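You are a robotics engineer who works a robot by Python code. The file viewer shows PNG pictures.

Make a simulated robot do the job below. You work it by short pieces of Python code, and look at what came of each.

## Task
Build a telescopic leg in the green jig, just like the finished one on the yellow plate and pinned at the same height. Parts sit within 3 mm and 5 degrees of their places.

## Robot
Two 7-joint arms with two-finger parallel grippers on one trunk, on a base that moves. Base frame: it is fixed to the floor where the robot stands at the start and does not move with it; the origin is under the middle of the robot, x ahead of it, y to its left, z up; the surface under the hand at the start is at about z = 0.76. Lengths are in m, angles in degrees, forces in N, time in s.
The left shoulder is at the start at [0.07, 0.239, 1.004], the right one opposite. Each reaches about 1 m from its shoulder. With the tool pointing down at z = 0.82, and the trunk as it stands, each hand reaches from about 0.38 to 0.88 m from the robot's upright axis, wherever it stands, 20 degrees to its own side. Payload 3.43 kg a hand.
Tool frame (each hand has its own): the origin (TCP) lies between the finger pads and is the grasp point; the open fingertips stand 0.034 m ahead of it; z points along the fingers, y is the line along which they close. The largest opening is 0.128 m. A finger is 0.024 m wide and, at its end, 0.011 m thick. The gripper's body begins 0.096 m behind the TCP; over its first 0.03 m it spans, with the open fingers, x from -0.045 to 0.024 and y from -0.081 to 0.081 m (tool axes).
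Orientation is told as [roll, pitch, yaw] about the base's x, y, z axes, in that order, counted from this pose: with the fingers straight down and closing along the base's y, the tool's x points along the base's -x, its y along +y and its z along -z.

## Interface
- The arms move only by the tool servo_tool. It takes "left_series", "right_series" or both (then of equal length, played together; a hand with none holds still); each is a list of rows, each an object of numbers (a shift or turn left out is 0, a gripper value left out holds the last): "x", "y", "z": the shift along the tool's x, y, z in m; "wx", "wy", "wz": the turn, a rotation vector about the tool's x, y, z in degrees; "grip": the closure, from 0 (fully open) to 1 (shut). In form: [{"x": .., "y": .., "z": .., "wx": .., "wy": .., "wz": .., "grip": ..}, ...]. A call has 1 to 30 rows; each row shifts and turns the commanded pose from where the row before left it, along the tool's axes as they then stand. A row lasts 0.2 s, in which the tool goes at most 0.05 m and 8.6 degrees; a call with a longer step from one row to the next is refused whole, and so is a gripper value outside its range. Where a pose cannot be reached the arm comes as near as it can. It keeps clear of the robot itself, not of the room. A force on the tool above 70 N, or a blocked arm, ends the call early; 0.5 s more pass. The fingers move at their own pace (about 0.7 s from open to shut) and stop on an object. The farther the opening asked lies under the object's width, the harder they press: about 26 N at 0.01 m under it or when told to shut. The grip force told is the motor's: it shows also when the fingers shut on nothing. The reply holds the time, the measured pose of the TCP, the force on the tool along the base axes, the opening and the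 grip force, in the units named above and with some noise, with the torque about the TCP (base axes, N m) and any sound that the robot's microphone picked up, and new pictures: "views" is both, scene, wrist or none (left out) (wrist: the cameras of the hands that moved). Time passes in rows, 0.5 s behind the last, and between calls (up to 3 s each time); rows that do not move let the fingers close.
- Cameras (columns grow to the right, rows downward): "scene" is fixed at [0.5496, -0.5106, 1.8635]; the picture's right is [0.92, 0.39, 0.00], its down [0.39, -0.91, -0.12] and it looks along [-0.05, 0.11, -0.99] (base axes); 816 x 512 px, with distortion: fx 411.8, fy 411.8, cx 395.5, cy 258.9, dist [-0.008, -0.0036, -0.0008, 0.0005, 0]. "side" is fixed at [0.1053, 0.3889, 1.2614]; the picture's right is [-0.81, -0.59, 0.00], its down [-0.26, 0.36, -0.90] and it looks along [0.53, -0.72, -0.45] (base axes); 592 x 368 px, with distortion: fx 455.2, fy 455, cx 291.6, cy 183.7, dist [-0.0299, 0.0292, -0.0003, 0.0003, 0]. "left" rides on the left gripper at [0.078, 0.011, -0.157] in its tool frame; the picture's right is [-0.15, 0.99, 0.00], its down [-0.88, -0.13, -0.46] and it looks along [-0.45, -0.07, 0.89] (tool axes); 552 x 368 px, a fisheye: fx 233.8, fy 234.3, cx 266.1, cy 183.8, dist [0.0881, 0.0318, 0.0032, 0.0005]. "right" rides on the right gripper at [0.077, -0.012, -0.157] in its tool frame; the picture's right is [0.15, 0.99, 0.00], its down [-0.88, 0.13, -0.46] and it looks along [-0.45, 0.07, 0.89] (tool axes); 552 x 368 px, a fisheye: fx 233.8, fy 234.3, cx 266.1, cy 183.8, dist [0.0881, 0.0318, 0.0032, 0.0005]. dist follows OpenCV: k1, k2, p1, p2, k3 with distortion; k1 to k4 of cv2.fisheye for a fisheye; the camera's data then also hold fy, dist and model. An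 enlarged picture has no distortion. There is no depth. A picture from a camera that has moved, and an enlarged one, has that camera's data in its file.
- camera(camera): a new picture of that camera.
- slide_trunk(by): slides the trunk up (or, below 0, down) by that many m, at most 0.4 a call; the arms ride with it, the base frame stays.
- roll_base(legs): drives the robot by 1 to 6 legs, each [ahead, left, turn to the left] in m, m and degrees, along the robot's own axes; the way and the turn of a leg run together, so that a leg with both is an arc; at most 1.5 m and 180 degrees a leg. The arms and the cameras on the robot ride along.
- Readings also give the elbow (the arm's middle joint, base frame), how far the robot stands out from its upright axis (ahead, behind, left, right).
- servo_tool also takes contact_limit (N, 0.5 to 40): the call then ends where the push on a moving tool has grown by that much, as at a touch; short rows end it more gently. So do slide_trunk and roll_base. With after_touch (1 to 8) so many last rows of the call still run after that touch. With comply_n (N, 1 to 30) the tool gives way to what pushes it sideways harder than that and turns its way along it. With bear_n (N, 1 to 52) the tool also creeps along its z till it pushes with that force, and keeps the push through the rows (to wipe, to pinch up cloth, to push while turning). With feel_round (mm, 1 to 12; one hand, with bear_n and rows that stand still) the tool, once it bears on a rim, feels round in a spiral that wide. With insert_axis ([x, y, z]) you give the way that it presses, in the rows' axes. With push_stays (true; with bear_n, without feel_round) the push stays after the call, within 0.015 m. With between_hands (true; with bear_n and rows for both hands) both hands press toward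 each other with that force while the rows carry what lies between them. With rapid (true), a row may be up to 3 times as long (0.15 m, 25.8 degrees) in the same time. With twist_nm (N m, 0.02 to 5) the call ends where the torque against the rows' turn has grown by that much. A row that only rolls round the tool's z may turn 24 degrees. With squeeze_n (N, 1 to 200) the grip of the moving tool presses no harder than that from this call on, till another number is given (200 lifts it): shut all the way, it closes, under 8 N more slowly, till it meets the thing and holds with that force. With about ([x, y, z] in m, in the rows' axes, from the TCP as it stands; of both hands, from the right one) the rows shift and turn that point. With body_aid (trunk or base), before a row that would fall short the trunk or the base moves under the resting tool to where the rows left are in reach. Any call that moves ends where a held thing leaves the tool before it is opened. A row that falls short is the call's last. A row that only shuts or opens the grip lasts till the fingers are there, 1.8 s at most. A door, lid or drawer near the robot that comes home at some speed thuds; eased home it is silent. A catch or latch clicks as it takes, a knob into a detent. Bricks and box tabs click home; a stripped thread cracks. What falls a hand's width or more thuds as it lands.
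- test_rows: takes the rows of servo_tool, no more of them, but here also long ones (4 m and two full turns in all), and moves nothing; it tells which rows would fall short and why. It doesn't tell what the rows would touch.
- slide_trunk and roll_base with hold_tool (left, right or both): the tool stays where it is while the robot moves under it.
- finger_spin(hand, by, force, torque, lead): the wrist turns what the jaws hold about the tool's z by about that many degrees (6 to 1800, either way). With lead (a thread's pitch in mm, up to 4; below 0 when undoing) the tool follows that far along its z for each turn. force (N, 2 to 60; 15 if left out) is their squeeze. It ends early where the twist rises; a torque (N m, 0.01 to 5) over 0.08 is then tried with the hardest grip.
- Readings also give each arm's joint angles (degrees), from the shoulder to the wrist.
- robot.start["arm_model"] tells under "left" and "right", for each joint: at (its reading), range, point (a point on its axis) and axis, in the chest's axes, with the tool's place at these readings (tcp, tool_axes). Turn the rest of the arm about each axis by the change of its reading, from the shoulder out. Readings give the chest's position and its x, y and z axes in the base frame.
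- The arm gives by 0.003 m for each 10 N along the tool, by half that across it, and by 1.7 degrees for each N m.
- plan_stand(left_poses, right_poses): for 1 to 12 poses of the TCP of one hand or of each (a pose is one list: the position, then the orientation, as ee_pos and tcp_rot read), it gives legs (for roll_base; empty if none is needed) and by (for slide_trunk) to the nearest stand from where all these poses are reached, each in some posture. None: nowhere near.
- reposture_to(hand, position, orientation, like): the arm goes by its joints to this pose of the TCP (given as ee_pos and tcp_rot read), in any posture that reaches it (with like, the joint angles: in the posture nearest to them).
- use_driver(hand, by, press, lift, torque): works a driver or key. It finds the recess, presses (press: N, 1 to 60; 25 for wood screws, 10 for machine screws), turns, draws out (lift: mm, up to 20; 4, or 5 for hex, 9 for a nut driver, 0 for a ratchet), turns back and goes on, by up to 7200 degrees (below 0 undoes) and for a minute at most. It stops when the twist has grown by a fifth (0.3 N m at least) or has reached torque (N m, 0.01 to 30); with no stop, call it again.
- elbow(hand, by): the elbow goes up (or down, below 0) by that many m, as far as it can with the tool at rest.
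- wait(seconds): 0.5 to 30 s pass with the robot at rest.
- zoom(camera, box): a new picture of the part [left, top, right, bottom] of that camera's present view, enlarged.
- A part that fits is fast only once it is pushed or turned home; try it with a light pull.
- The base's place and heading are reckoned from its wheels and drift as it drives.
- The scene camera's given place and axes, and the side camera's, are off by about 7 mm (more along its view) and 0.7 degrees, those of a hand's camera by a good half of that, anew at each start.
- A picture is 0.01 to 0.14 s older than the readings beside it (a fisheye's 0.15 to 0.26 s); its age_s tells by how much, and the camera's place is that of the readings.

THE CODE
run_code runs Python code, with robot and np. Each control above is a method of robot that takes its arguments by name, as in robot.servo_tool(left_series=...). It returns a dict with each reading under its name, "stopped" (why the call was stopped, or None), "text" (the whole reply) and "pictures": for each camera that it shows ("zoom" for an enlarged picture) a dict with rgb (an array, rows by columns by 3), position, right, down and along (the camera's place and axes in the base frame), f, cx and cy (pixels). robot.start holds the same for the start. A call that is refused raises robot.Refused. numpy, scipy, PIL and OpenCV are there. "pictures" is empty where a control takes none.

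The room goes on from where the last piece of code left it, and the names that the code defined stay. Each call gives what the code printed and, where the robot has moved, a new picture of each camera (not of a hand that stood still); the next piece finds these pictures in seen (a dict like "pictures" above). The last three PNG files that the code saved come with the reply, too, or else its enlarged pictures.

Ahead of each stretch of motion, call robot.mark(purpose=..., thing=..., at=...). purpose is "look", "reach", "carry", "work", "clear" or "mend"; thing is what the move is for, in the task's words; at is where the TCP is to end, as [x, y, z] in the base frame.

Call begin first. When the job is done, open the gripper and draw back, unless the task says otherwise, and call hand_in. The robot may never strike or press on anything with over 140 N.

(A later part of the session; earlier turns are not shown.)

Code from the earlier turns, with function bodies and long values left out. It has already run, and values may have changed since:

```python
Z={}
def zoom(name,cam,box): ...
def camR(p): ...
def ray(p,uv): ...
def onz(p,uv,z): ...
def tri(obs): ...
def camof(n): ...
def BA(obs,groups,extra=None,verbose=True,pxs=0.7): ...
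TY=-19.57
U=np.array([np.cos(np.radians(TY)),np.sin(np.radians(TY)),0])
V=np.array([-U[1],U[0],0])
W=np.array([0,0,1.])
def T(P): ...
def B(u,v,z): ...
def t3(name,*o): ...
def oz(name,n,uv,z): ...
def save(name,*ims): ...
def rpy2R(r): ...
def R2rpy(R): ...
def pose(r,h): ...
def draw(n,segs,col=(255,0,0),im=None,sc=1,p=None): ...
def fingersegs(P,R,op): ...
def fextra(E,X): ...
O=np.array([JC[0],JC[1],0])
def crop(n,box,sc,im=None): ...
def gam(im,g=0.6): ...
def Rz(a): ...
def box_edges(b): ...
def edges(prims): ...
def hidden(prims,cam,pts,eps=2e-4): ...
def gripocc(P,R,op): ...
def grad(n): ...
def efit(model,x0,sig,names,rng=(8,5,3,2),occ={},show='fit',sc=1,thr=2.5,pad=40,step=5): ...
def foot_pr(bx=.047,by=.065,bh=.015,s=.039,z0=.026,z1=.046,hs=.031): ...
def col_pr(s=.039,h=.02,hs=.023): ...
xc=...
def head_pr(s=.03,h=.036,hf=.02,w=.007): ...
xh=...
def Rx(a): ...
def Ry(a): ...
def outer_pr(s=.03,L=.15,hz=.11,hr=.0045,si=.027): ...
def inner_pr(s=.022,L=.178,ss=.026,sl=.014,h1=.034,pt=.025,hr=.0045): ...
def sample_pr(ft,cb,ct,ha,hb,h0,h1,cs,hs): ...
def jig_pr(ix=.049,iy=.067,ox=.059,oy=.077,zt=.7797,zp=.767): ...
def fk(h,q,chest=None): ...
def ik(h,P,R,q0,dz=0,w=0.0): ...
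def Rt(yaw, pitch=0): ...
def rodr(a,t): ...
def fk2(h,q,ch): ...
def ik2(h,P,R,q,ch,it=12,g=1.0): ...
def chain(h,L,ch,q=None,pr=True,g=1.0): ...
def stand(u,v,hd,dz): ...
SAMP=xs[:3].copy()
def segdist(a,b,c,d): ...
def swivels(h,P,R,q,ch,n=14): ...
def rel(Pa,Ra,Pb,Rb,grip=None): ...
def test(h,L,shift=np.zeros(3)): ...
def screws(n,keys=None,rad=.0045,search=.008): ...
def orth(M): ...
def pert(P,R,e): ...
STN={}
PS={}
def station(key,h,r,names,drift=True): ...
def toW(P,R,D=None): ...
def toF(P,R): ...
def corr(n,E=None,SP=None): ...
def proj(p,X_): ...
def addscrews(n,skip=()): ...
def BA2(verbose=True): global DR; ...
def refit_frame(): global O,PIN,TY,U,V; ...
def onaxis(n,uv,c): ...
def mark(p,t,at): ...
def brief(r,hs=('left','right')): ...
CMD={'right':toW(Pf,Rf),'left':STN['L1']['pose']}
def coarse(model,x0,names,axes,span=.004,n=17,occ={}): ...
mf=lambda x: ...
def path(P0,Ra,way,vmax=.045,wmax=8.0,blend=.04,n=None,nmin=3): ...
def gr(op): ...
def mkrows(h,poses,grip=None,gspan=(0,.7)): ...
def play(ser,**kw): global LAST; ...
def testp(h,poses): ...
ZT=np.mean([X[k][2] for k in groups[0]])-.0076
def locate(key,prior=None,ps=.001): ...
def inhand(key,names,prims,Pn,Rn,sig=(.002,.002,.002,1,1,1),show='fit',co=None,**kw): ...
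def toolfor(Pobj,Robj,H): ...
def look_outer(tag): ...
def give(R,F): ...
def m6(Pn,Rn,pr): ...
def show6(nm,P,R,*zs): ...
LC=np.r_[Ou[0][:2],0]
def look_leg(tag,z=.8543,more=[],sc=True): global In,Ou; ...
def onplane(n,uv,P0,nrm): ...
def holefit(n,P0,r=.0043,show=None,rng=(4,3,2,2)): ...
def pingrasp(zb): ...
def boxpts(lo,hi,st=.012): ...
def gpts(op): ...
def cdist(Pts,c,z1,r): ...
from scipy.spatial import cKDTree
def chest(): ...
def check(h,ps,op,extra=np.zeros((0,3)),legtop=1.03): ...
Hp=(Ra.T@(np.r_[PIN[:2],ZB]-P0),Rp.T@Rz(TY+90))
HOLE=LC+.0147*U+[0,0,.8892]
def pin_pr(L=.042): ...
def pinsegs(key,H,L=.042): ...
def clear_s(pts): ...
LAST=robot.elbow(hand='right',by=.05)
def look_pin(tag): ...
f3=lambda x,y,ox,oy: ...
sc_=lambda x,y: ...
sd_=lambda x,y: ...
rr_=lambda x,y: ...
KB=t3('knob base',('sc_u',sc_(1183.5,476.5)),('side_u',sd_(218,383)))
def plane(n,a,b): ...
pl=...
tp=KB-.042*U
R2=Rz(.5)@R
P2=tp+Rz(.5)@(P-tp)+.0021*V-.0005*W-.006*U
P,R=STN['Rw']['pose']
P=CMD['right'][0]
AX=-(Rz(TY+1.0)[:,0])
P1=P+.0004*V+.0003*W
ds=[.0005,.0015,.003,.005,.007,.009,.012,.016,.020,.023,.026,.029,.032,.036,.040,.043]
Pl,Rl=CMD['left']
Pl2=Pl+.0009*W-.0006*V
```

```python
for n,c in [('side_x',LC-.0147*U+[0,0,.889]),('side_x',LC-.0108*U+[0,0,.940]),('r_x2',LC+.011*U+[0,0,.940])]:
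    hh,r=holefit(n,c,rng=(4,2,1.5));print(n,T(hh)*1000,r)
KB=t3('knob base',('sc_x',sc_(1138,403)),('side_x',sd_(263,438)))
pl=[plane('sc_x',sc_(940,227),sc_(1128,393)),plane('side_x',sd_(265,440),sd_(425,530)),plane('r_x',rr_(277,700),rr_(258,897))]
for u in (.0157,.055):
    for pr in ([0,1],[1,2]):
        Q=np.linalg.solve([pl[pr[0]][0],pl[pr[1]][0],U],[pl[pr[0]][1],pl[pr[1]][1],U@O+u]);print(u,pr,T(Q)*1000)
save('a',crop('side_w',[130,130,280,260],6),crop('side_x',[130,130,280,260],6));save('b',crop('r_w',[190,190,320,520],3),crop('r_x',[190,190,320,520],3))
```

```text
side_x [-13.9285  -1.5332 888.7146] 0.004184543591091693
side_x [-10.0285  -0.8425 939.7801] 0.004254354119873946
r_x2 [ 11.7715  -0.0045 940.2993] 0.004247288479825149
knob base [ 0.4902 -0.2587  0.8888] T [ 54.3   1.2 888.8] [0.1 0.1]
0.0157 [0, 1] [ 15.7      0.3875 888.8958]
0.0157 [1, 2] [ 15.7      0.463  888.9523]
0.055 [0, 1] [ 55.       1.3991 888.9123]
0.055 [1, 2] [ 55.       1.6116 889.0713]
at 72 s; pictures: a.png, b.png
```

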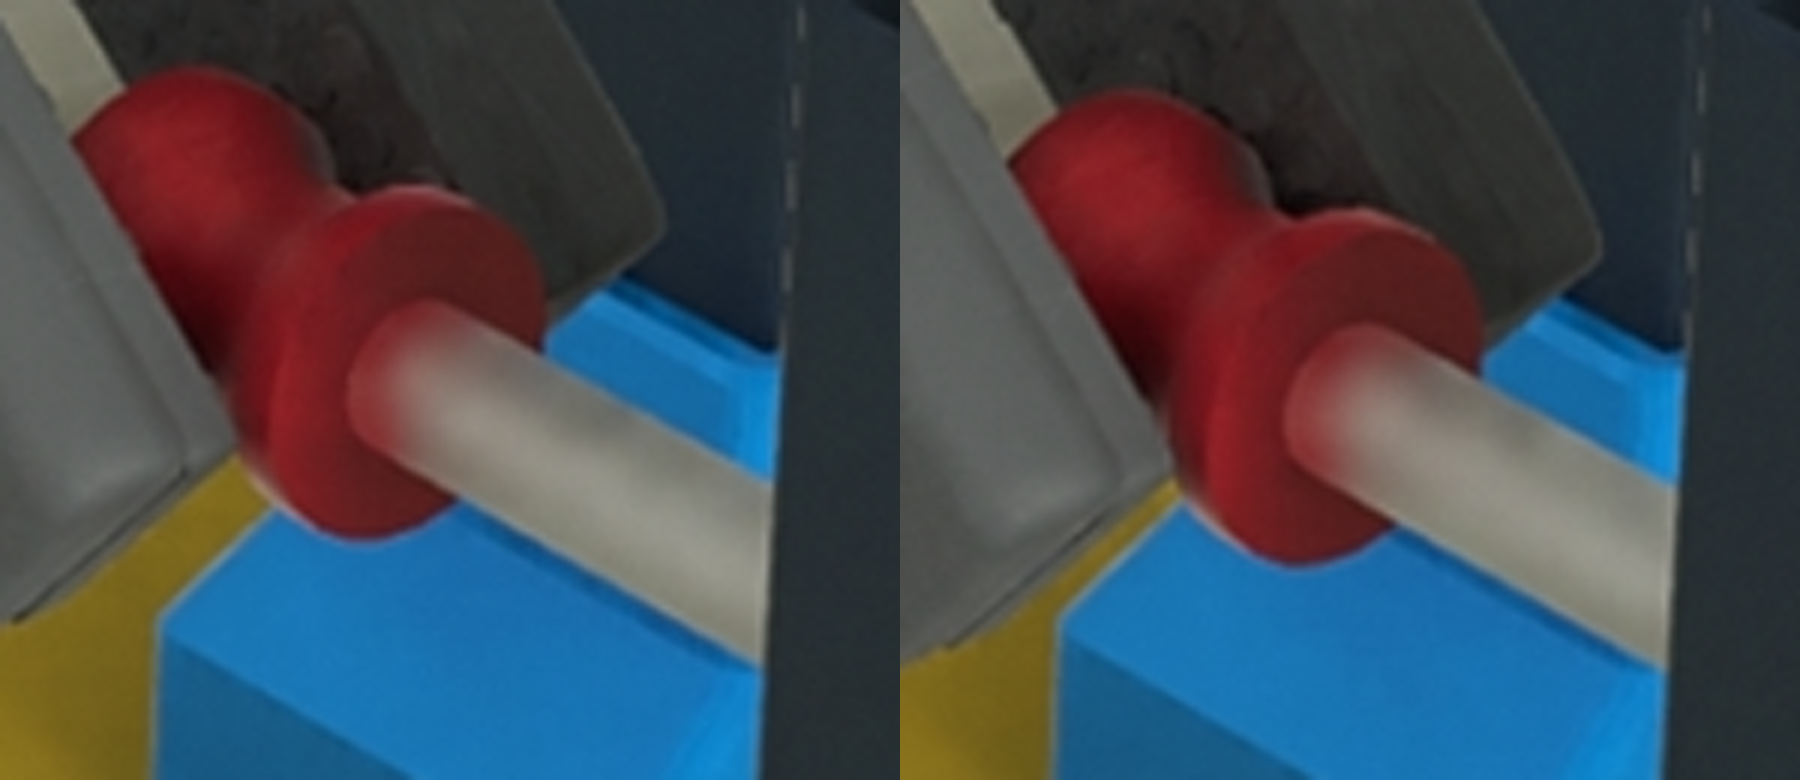

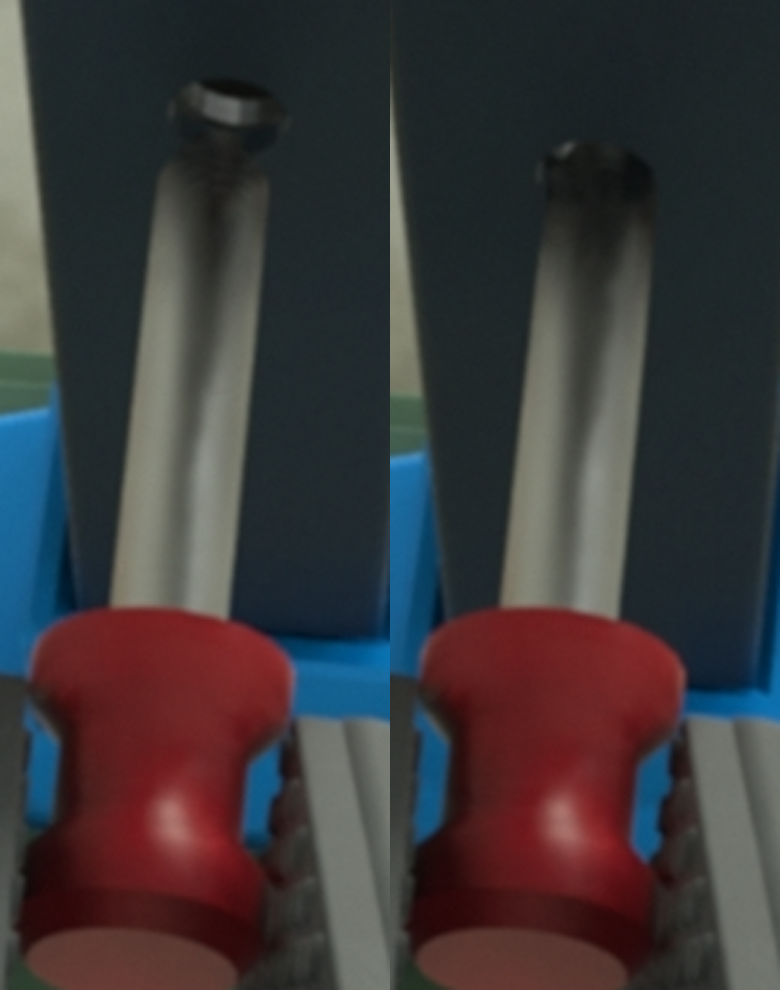

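```python
P,R=STN['Rx']['pose'];P=P+KB-(P+R@Hp[0]);CMD['right']=(P,R)
P1=P-.0007*V+.0001*W
ds=[.001,.002,.0035,.005,.007,.009,.012,.016,.019,.022,.025,.028,.031,.035,.038]
play({'right':mkrows('right',[(P1+AX*d,R) for d in ds])},contact_limit=10);brief(LAST,['left'])
look_pin('y')
```

```text
right rows 15 meas-cmd mm [-1.   1.8  1.2] deg [ 0.04  0.14 -0.23]
t 75.9 stopped None {"right joints allow a turn about the tool's z of": [120.0, -250.0]}
right T [ 48.8   4.3 905. ] rpy [-11.3  44.6 -26.7] F [1.0, 0.3, 3.0] Tq [0.03, 0.09, -0.02] op 0.0169 gf 26.2 q [83.0, 16.2, -113.6, 70.7, 132.8, -86.8, 66.6] elb [ 0.1  -0.26  1.22]
["right joints allow a turn about the tool's z of: [120.0, -250.0]"]
t 75.9 stopped None {"right joints allow a turn about the tool's z of": [120.0, -250.0]}
left T [  1.2  16.7 985.7] rpy [ 0.7 60.  71.3] F [-0.3, 0.7, -3.5] Tq [0.07, 0.09, -0.03] op 0.0219 gf 25.9 q [74.2, 35.6, -96.8, 106.9, 127.6, -37.9, 112.1] elb [-0.22  0.47  1.18]
r_y 4.23 times; it has an f, cx and cy of its own (552, 552, 3)
r_y2 2.77 times; it has an f, cx and cy of its own (552, 552, 3)
Ry ['J1', 'J4', 'J1', 'J4', 'P1', 'P2'] res [ 0.1 -0.2 -0.4 -0.4  0.4  0.9 -0.1  0.3  0.4  0.2 -0.7  0.1] T [ 52.1   2.7 904.8] [-11.3   44.54 -26.59] vs cmd [2.3 0.1 0.9]
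sc_y 6.00 times; it has an f, cx and cy of its own (510, 816, 3)
side_y 6.15 times; it has an f, cx and cy of its own (373, 592, 3)
l_y 4.35 times; it has an f, cx and cy of its own (552, 552, 3)
pin [[-23.47, -0.61, 890.0], [18.52, 0.04, 889.93]] [-90.68  81.97 -89.8 ]
at 76 s; pictures: scene, right, side, a.png, b.png
```

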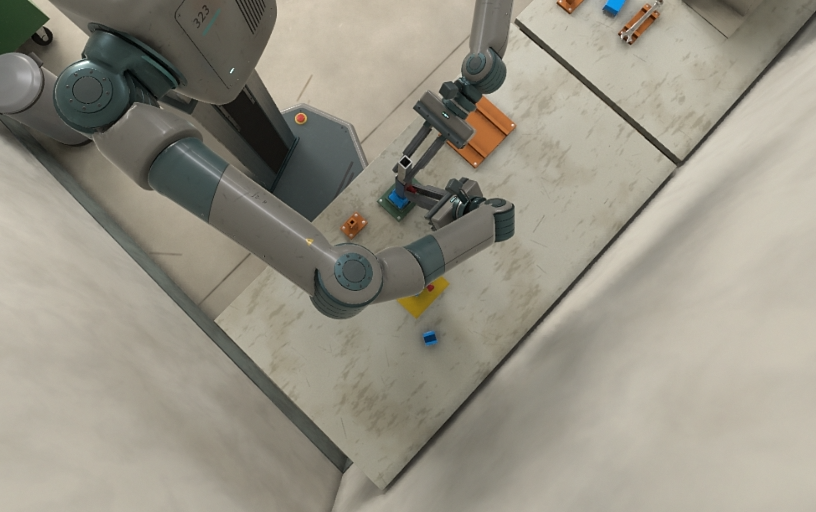

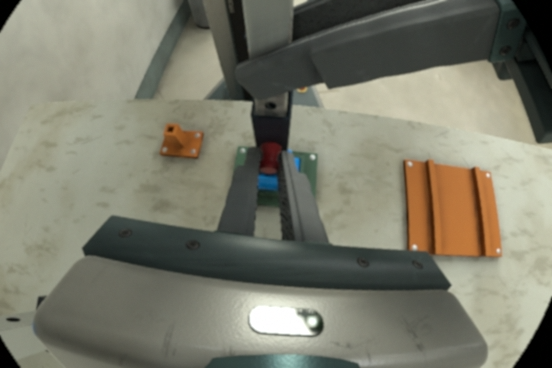

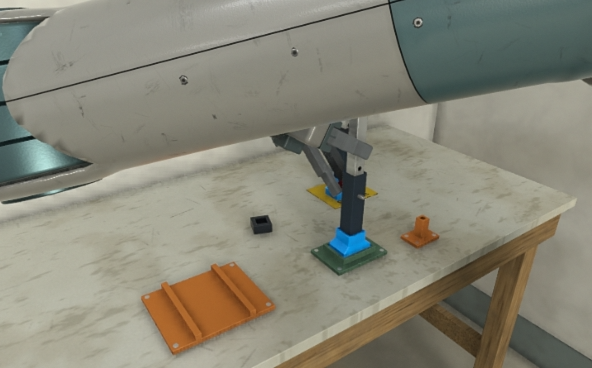

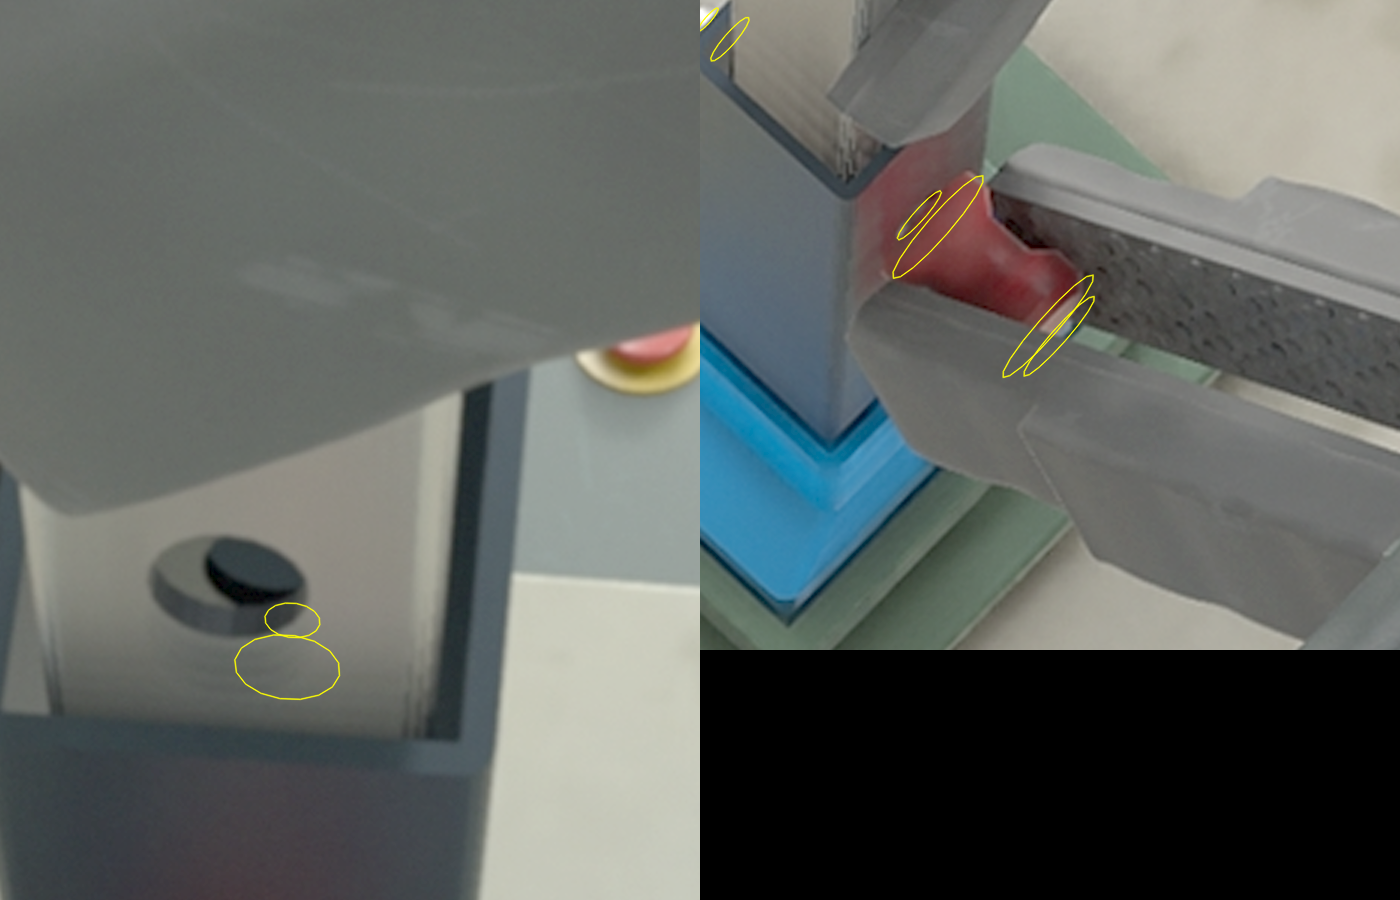

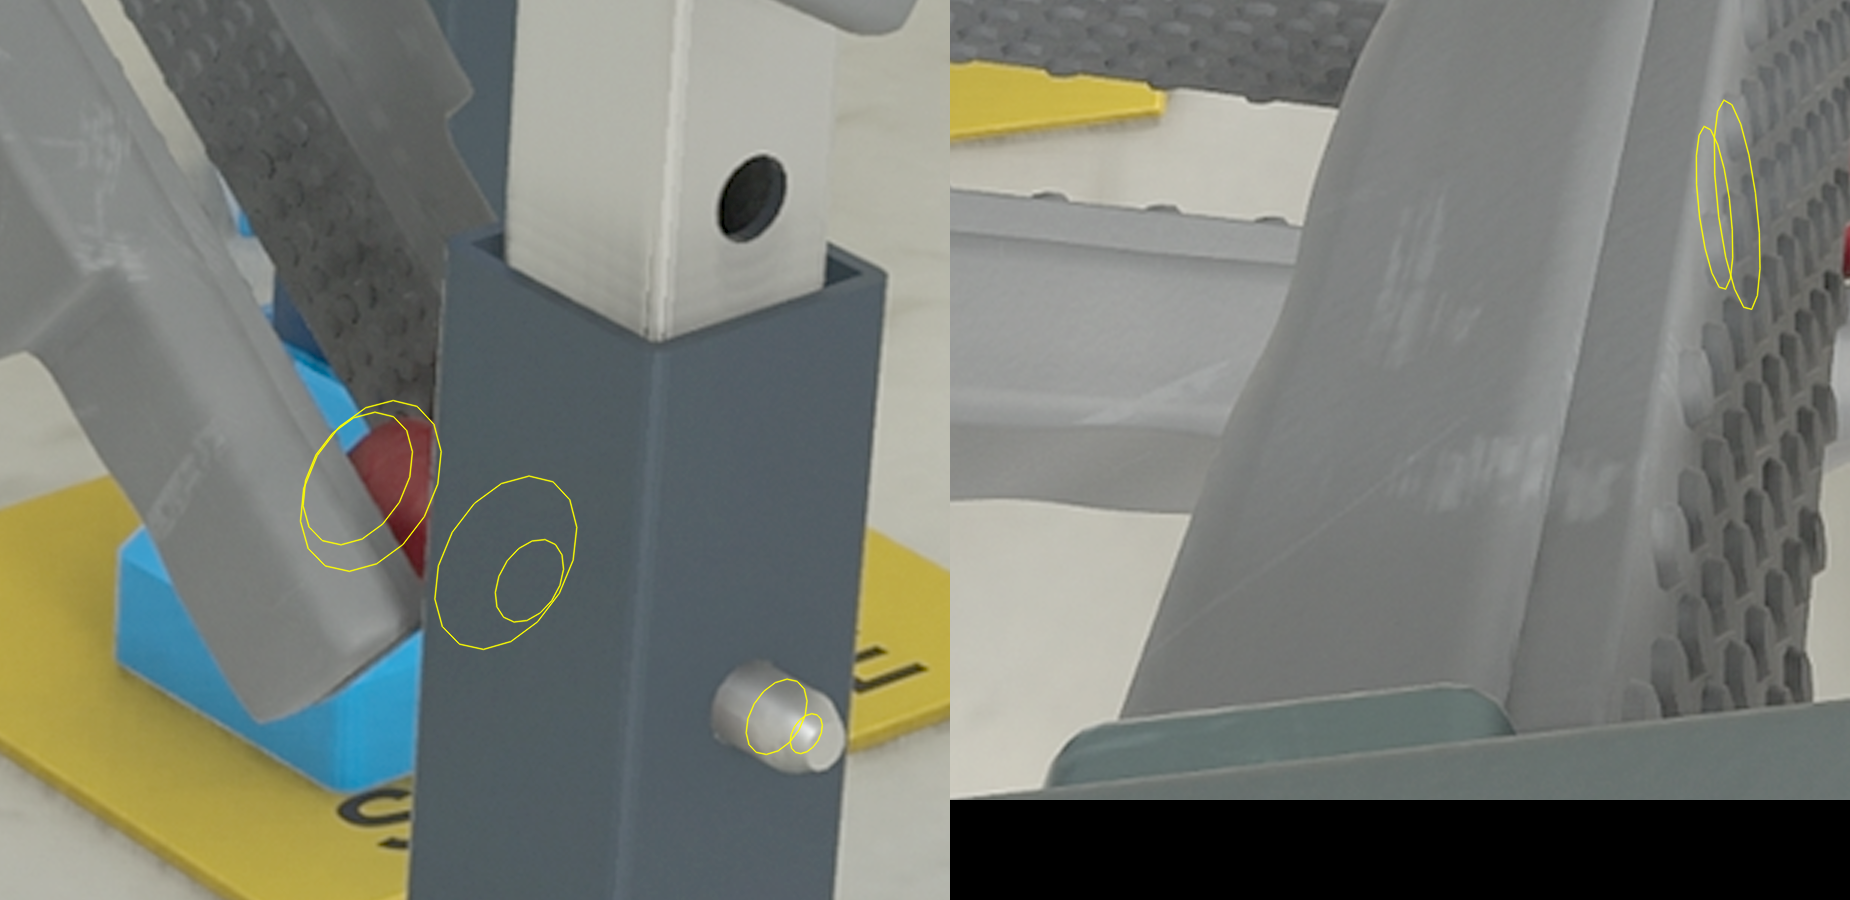

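```python
P,R=CMD['right'];Pnear=P.copy()
ds=[.001,.002,.003,.004,.005,.006,.007]
play({'right':mkrows('right',[(P+AX*d-W*max(0,d-.003)*.2,R) for d in ds])},contact_limit=12);brief(LAST,['left'])
zoom('side_z','side',[300,150,396,210]);zoom('side_z2','side',[300,200,396,275]);zoom('sc_z','scene',[357,150,493,235])
save('a',gam(crop('side_z',[180,60,440,350],3)),gam(crop('sc_z',[190,100,420,350],3.5)));save('b',crop('side_k1',[180,100,440,320],3),crop('side_z2',[180,100,440,320],3))
```

```text
right rows 7 meas-cmd mm [2.9 0.1 2.2] deg [ 0.13 -0.27 -0.37]
t 77.6 stopped None {"right joints allow a turn about the tool's z of": [120.0, -250.0]}
right T [ 45.7   2.5 905.2] rpy [-11.1  44.2 -26.7] F [8.0, -1.1, 4.0] Tq [-0.02, 0.03, -0.06] op 0.0169 gf 25.6 q [83.2, 16.6, -113.4, 72.1, 132.6, -86.0, 67.4] elb [ 0.1  -0.26  1.22]
["right joints allow a turn about the tool's z of: [120.0, -250.0]"]
t 77.6 stopped None {"right joints allow a turn about the tool's z of": [120.0, -250.0]}
left T [ -0.8  17.6 985.3] rpy [ 1.1 60.1 71.6] F [-4.6, 1.3, -2.8] Tq [0.13, 0.15, -0.03] op 0.0219 gf 25.9 q [74.3, 35.5, -96.9, 107.0, 127.7, -38.1, 112.3] elb [-0.22  0.47  1.18]
side_z 6.15 times; it has an f, cx and cy of its own (373, 592, 3)
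side_z2 4.96 times; it has an f, cx and cy of its own (373, 592, 3)
sc_z 6.00 times; it has an f, cx and cy of its own (510, 816, 3)
at 78 s; pictures: scene, right, side, a.png, b.png
```

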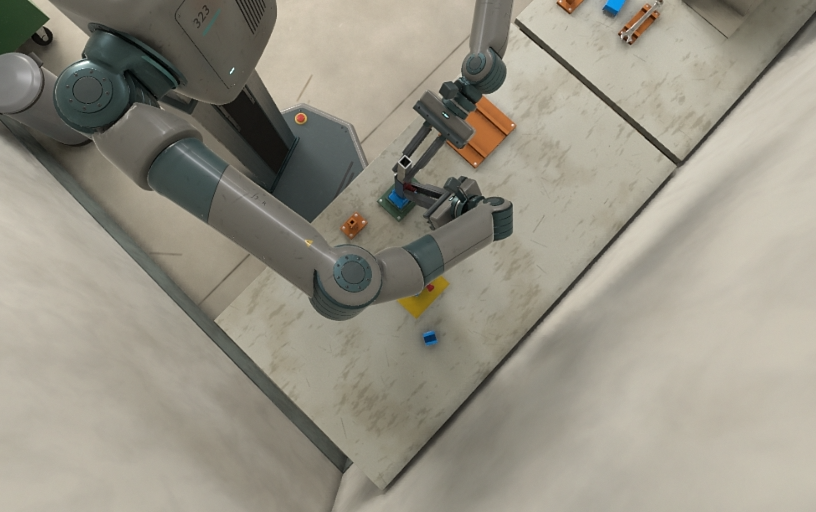

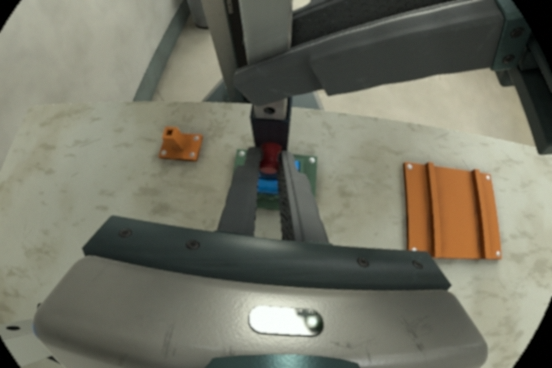

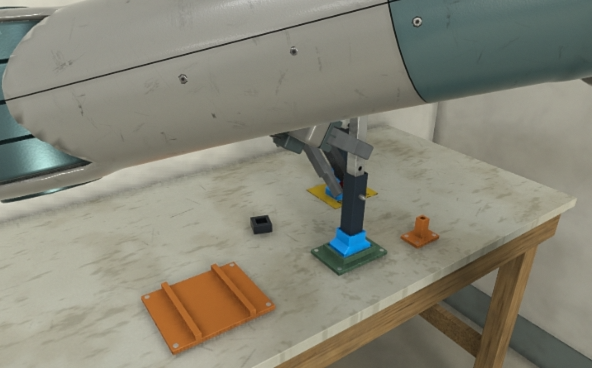

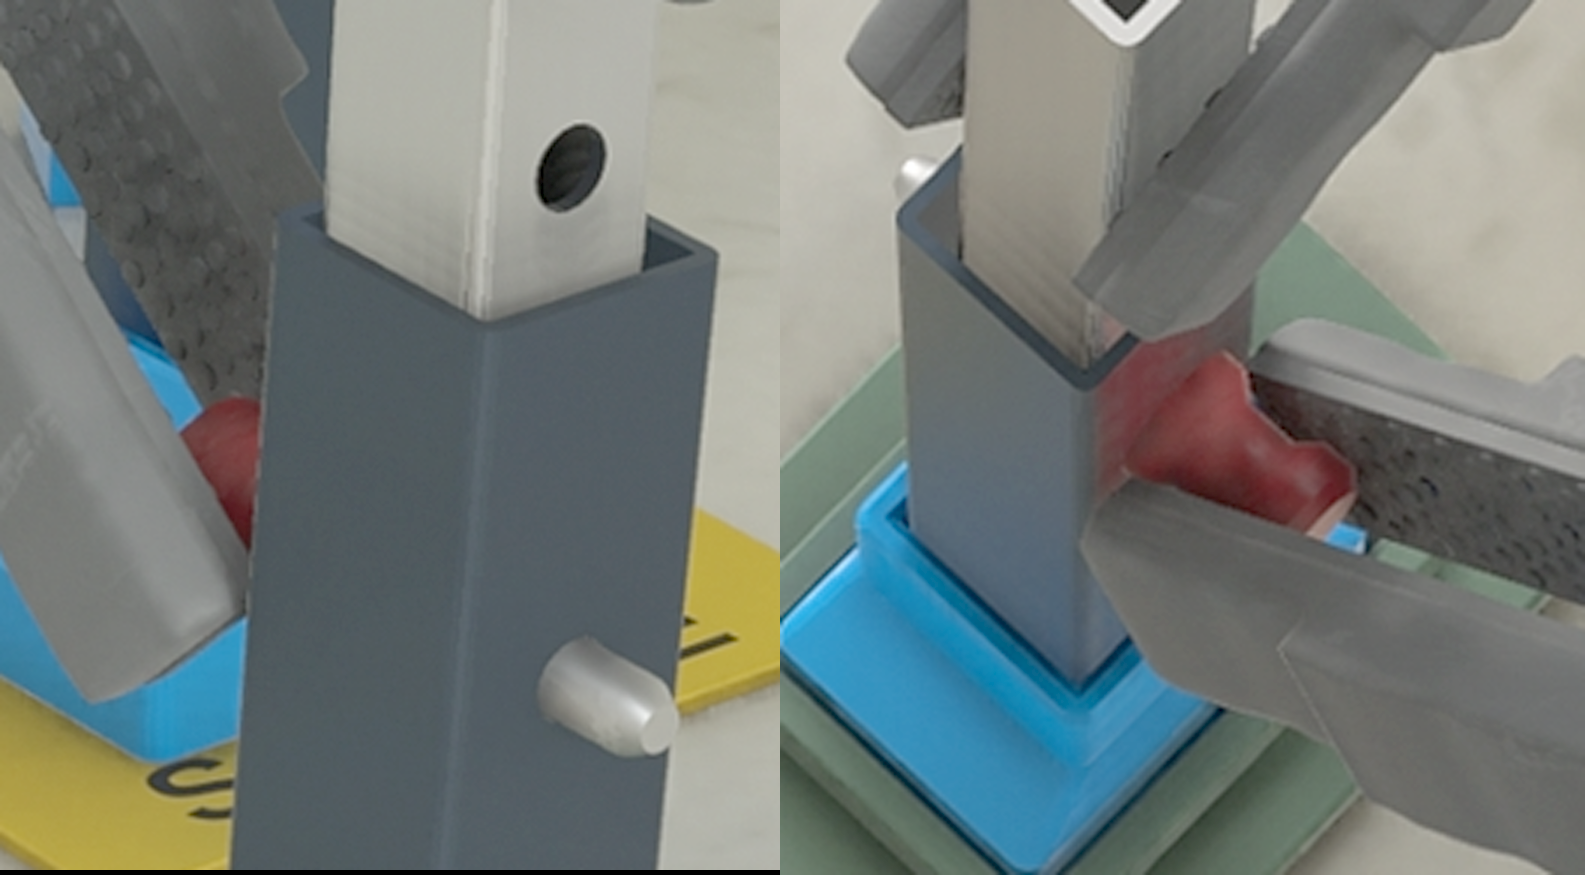

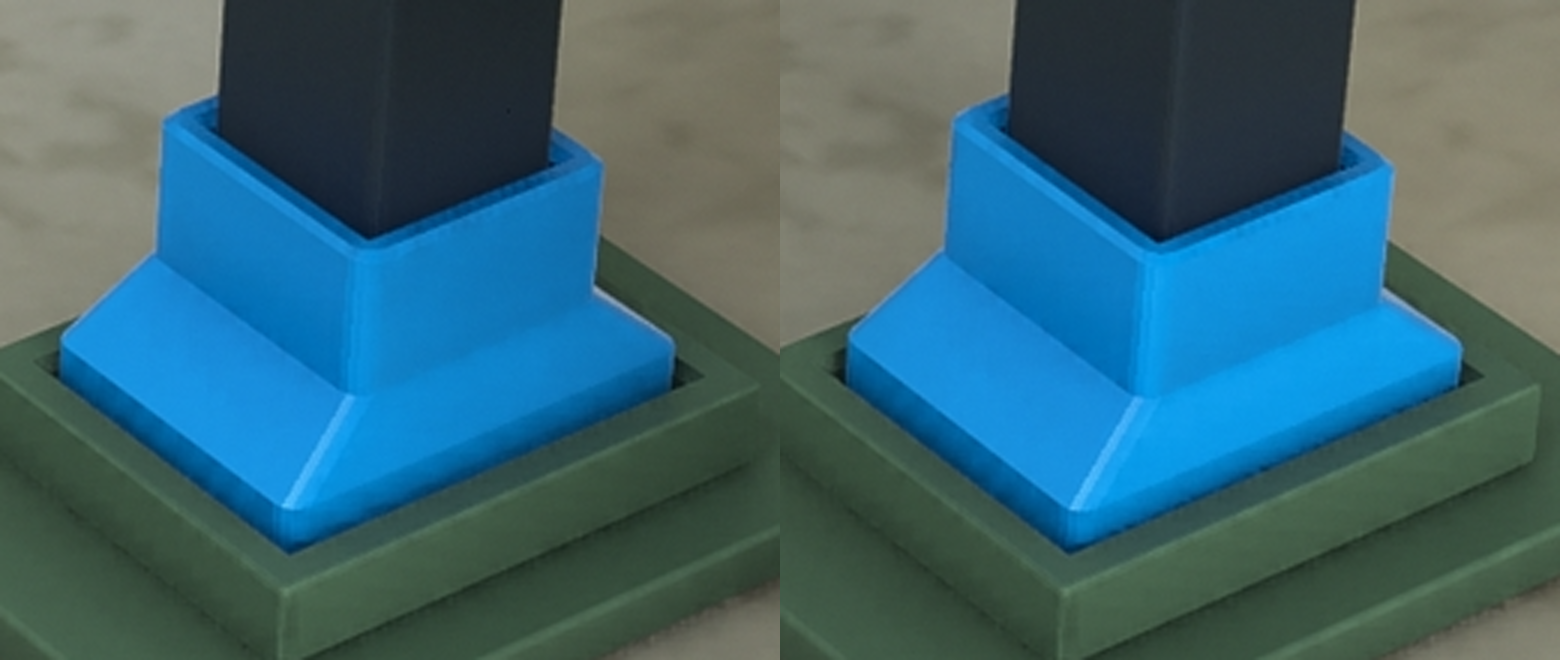

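```python
def protr(n,hole_uv,tip_uv,C,yaw):
    u=Rz(yaw)[:,0];v=Rz(yaw)[:,1];h=onplane(n,hole_uv,C-.0147*u,u);t=onplane(n,tip_uv,h,v);return (h-t)@u*1000,(t-h)[2]*1000
print('sample',protr('side_s_mid',(320.5,244),(341,254),SAMP,-18.5),'mine',protr('side_z',(180+575/3-.33,60+680/3-.33),(180+657/3-.33,60+727/3-.33),LC-.002*U,TY+1))
P,R=CMD['right'];Pl,Rl=CMD['left'];Phold=Pl.copy()
ss=(.25,.5,.75,1,1,1)
play({'right':mkrows('right',[(P+AX*.005*s-W*.0004*s,R) for s in ss]),'left':mkrows('left',[(Pl+.002*U*s,Rl) for s in ss])},contact_limit=16)
zoom('side_z','side',[300,150,396,210]);zoom('side_z2','side',[300,200,396,275]);zoom('sc_z','scene',[357,150,493,235])
save('a',gam(crop('side_z',[180,60,440,350],3)),gam(crop('sc_z',[190,100,420,350],3.5)),gam(crop('side_s_mid',[200,60,400,300],3.6)))
```

```text
sample (np.float64(10.891646967316445), np.float64(-0.1618475691835819)) mine (np.float64(11.066122203636453), np.float64(-0.03571099786348064))
right rows 6 meas-cmd mm [8.3 1.4 3. ] deg [ 0.15 -0.68 -0.44]
left rows 6 meas-cmd mm [-3.7  1.4 -0. ] deg [-0.11  0.97 -0.28]
t 79.0 stopped None {'left_mean force': [-10.28, 4.5, -2.28], 'right_mean force': [19.22, -6.63, 5.52], "left joints allow a turn about the tool's z of": [300.0, -90.0], "right joints allow a turn about the tool's z of": [120.0, -250.0]}
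right T [ 46.1   3.7 905.6] rpy [-11.   43.8 -26.7] F [19.8, -6.3, 6.8] Tq [-0.05, -0.08, -0.01] op 0.0169 gf 25.8 q [83.4, 16.8, -113.4, 72.9, 132.2, -85.5, 68.1] elb [ 0.1  -0.26  1.22]
left T [ -0.9  17.4 985.3] rpy [ 1.5 60.  71.9] F [-10.3, 4.6, -2.6] Tq [0.18, 0.19, 0.02] op 0.0219 gf 26.4 q [74.4, 35.5, -96.9, 107.1, 127.7, -38.2, 112.5] elb [-0.22  0.46  1.18]
['left_mean force: [-10.28, 4.5, -2.28]', 'right_mean force: [19.22, -6.63, 5.52]', "left joints allow a turn about the tool's z of: [300.0, -90.0]", "right joints allow a turn about the tool's z of: [120.0, -250.0]"]
side_z 6.15 times; it has an f, cx and cy of its own (373, 592, 3)
side_z2 4.96 times; it has an f, cx and cy of its own (373, 592, 3)
sc_z 6.00 times; it has an f, cx and cy of its own (510, 816, 3)
at 79 s; pictures: scene, side
```

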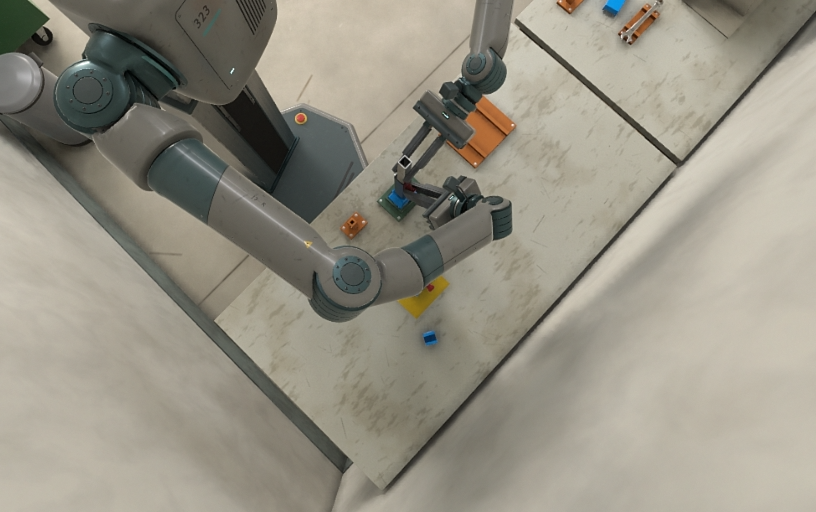

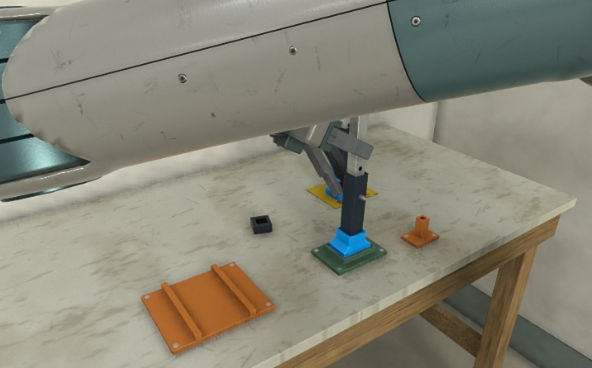

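```python
xc=efit(lambda x:(np.r_[x[:2],ZT],Rz(x[2]),col_pr(*x[3:])),[xc[0],xc[1],xc[2],.038,.019,.023],[.003,.003,2]+[.001]*3,['sc_col2','l_col2'],rng=(5,3,2),show=None);print('collar',xc,T(np.r_[xc[:2],0]))
xh=efit(lambda x:(np.r_[x[:2],ZT],Rz(x[2]),head_pr(*x[3:])),xh,[.003,.003,2]+[.001]*4,['sc_head','l_head'],rng=(4,3,2),show=None);print('head',xh,T(np.r_[xh[:2],0]))
Rc_=Rt(xc[2]);Pc_=np.r_[xc[:2],ZT+.003+.034]
Rh=Rt(xh[2]+90);Ph=np.r_[xh[:2],ZT+.006+.034]
P,R=CMD['right'];Pl,Rl=CMD['left'];Pr0=Pnear+AX*.0015
pr_=[((P+Pr0)/2,R),(Pr0,R),(Pr0,R),(Pr0,R)]+path(Pr0,R,[(Pr0+.05*U+.04*W,R,.03),(B(.29,-.04,.99),Rt(TY+25,5),.07),(np.r_[xh[:2],.985]+.008*U,Rh,.04),(Ph+[0,0,.06],Rh)],vmax=.04)
pl=[((Pl+Phold)/2,Rl),(Phold,Rl)];pl2=path(Phold,Rl,[(Phold+.065*V+.015*W,Rl,.03),(np.r_[xc[:2],.93]+.015*V,Rc_,.04),(Pc_+[0,0,.05],Rc_)],vmax=.04)
pl=pl+[(Phold,Rl)]*5+pl2;print(len(pr_),len(pl))
def check2(pr_,pl,opr,opl,legtop=1.03):
    m=max(len(pr_),len(pl));a=pr_+[pr_[-1]]*(m-len(pr_));b=pl+[pl[-1]]*(m-len(pl));q=np.array(LAST['right_joint angles']);ql=np.array(LAST['left_joint angles'])
    for (P,R),(P2,R2) in zip(a,b):
        w=gpts(opr)@R.T+P;w2=gpts(opl)@R2.T+P2;q,e,pts=ik2('right',P,R,q,chest(),it=8,g=.5);ql,el,ptl=ik2('left',P2,R2,ql,chest(),it=8,g=.5)
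        print('R sample %.0f leg %.0f forearm %.0f e%.0f| L sample %.0f leg %.0f e%.0f| hands %.0f'%(1000*cdist(w,SAMP,1.035,.027),1000*cdist(w,LC,legtop,.022),1000*clear_s(pts),e,1000*cdist(w2,SAMP,1.035,.027),1000*cdist(w2,LC,legtop,.022),el,1000*cKDTree(w2).query(w)[0].min()))
check2(pr_+[pr_[-1]]*(len(pl)-len(pr_))+[(Ph,Rh)],pl+[(Pc_,Rc_)],.05,.056)
print(robot.test_rows(right_series=mkrows('right',pr_+[(Ph,Rh)]))['text'])
print(robot.test_rows(left_series=mkrows('left',pl[5:]+[(Pc_,Rc_)]))['text'])
```

```text
collar [  0.6264  -0.2115 -38.2521   0.0376   0.0181   0.0229] [0.167  0.0912 0.    ]
head [  0.6572  -0.5586 -50.5997   0.0294   0.0347   0.021    0.007 ] [ 0.3119 -0.2257  0.    ]
22 28
R sample 60 leg 4 forearm 46 e0| L sample 161 leg 5 e0| hands 22
R sample 60 leg 7 forearm 46 e0| L sample 161 leg 6 e0| hands 26
R sample 60 leg 7 forearm 45 e0| L sample 161 leg 6 e0| hands 26
R sample 60 leg 7 forearm 44 e0| L sample 161 leg 6 e0| hands 26
R sample 58 leg 15 forearm 51 e0| L sample 161 leg 6 e0| hands 28
R sample 54 leg 37 forearm 68 e0| L sample 161 leg 6 e0| hands 35
R sample 54 leg 64 forearm 88 e0| L sample 161 leg 6 e0| hands 52
R sample 50 leg 93 forearm 106 e0| L sample 173 leg 6 e0| hands 74
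R sample 48 leg 122 forearm 123 e0| L sample 196 leg 18 e0| hands 102
R sample 44 leg 151 forearm 138 e0| L sample 204 leg 31 e0| hands 130
R sample 49 leg 177 forearm 150 e0| L sample 198 leg 34 e0| hands 150
R sample 62 leg 188 forearm 158 e0| L sample 193 leg 38 e0| hands 166
R sample 75 leg 204 forearm 162 e0| L sample 188 leg 44 e0| hands 176
R sample 76 leg 227 forearm 163 e0| L sample 184 leg 52 e0| hands 192
R sample 57 leg 240 forearm 162 e0| L sample 181 leg 58 e0| hands 214
R sample 46 leg 258 forearm 163 e0| L sample 179 leg 65 e0| hands 229
R sample 52 leg 282 forearm 168 e0| L sample 177 leg 71 e0| hands 247
R sample 58 leg 296 forearm 162 e0| L sample 175 leg 79 e0| hands 255
R sample 55 leg 295 forearm 140 e0| L sample 173 leg 85 e0| hands 246
R sample 53 leg 293 forearm 115 e0| L sample 171 leg 92 e0| hands 233
R sample 52 leg 292 forearm 101 e0| L sample 170 leg 98 e0| hands 223
R sample 51 leg 291 forearm 95 e0| L sample 161 leg 106 e0| hands 215
R sample 51 leg 291 forearm 95 e0| L sample 152 leg 104 e0| hands 207
R sample 51 leg 291 forearm 95 e0| L sample 145 leg 104 e0| hands 201
R sample 51 leg 291 forearm 95 e0| L sample 138 leg 99 e0| hands 196
R sample 51 leg 291 forearm 95 e0| L sample 132 leg 91 e0| hands 190
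R sample 51 leg 291 forearm 95 e0| L sample 127 leg 86 e0| hands 186
R sample 51 leg 291 forearm 95 e0| L sample 125 leg 84 e0| hands 184
R sample 51 leg 291 forearm 85 e0| L sample 125 leg 84 e0| hands 184
every row is in reach
left hand would fall short: row 16, 17, 18, 19, 20, 21, 22, 23, 24 (row 16: the arm would meet the other arm; short by 0.009 m and 6.0 degrees; the last pose is in reach with the trunk moved by 0.15 m; with body_aid the robot looks for a place from which the rows are in reach)
at 79 s; pictures: scene, side
```

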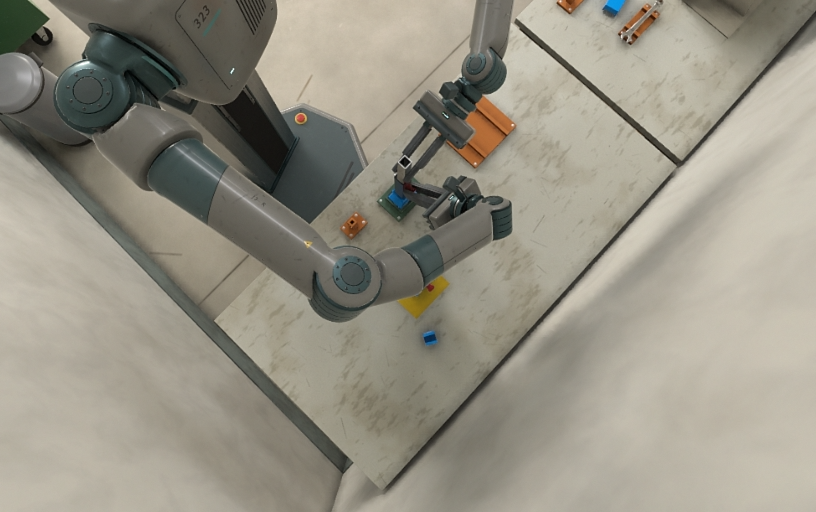

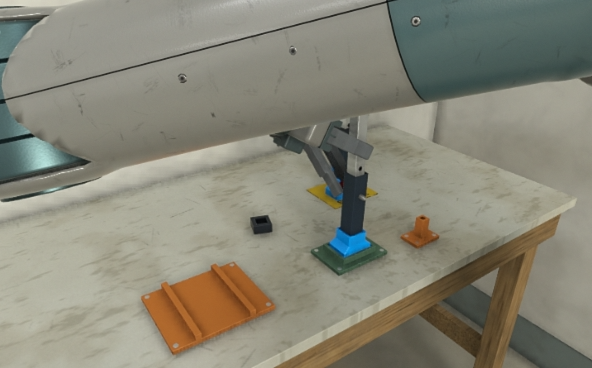

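```python
def clean(rows):
    for r in rows:
        for k in list(r):
            if k!='grip' and abs(r[k])<1e-7: r[k]=0.
    return rows
rr=clean(mkrows('right',pr_));rr[2]['grip']=gr(.036);rr[12]['grip']=gr(.05)
rl=clean(mkrows('left',pl));rl[4]['grip']=gr(.056)
t=robot.test_rows(right_series=rr+[{'x':0.}]*(len(rl)-len(rr)),left_series=rl);print(t['text'])
if 'every row' in t['text']:
    mark('reach','collar',Pc_)
    play({'right':rr,'left':rl})
    zoom('l_A','left',[225,100,315,190]);station('LA','left',LAST,['l_A']);zoom('l_A2','left',[80,0,260,110]);PS['l_A2']='LA';locate('LA',CMD['left'],ps=.002)
    zoom('r_A','right',[225,100,315,190]);station('RA','right',LAST,['r_A']);locate('RA',CMD['right'],ps=.002)
    zoom('side_A','side',[300,105,396,215]);zoom('sc_A','scene',[337,135,473,220])
    save('a',Z['l_A']['rgb'],Z['l_A2']['rgb'],Z['r_A']['rgb']);save('b',Z['side_A']['rgb'],crop('sc_A',[250,100,600,510],2))
```

```text
every row is in reach
right rows 28 meas-cmd mm [-3.1 -1.3  0.2] deg [0.02 0.22 0.16]
left rows 28 meas-cmd mm [-1.   0.7  0.1] deg [-0.31  0.63  0.01]
t 86.3 stopped None {"left joints allow a turn about the tool's z of": [190.0, -150.0], "right joints allow a turn about the tool's z of": [180.0, -160.0]}
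right T [ 308.8 -227.   860.5] rpy [ 0.2  0.1 39.6] F [0.1, -0.1, 0.0] Tq [-0.02, 0.01, 0.0] op 0.0499 gf 0.0 q [87.3, 40.9, -116.3, 73.3, 96.5, -62.4, -8.1] elb [ 0.09 -0.44  1.25]
left T [166.   91.9 847.4] rpy [ -0.5   0.5 -38.2] F [-0.3, -0.1, 1.0] Tq [0.01, 0.02, -0.02] op 0.0559 gf 0.0 q [79.8, 5.7, -105.5, 67.9, 86.9, -70.9, 25.6] elb [-0.09  0.29  1.2 ]
["left joints allow a turn about the tool's z of: [190.0, -150.0]", "right joints allow a turn about the tool's z of: [180.0, -160.0]"]
l_A 5.89 times; it has an f, cx and cy of its own (552, 552, 3)
l_A2 2.20 times; it has an f, cx and cy of its own (552, 552, 3)
LA ['J1', 'J2', 'J3'] res [ 0.  -0.2 -0.2  0.2 -0.1  0. ] T [165.3  90.3 848.4] [ -0.43   0.45 -38.3 ] vs cmd [-1.7 -0.8  1.1]
r_A 5.89 times; it has an f, cx and cy of its own (552, 552, 3)
RA [] res [] T [ 308.9 -226.6  860.1] [ 0.15  0.09 39.52] vs cmd [-3.  -0.9 -0.2]
side_A 3.39 times; it has an f, cx and cy of its own (373, 592, 3)
sc_A 6.00 times; it has an f, cx and cy of its own (510, 816, 3)
at 86 s; pictures: scene, right, left, side, a.png, b.png
```

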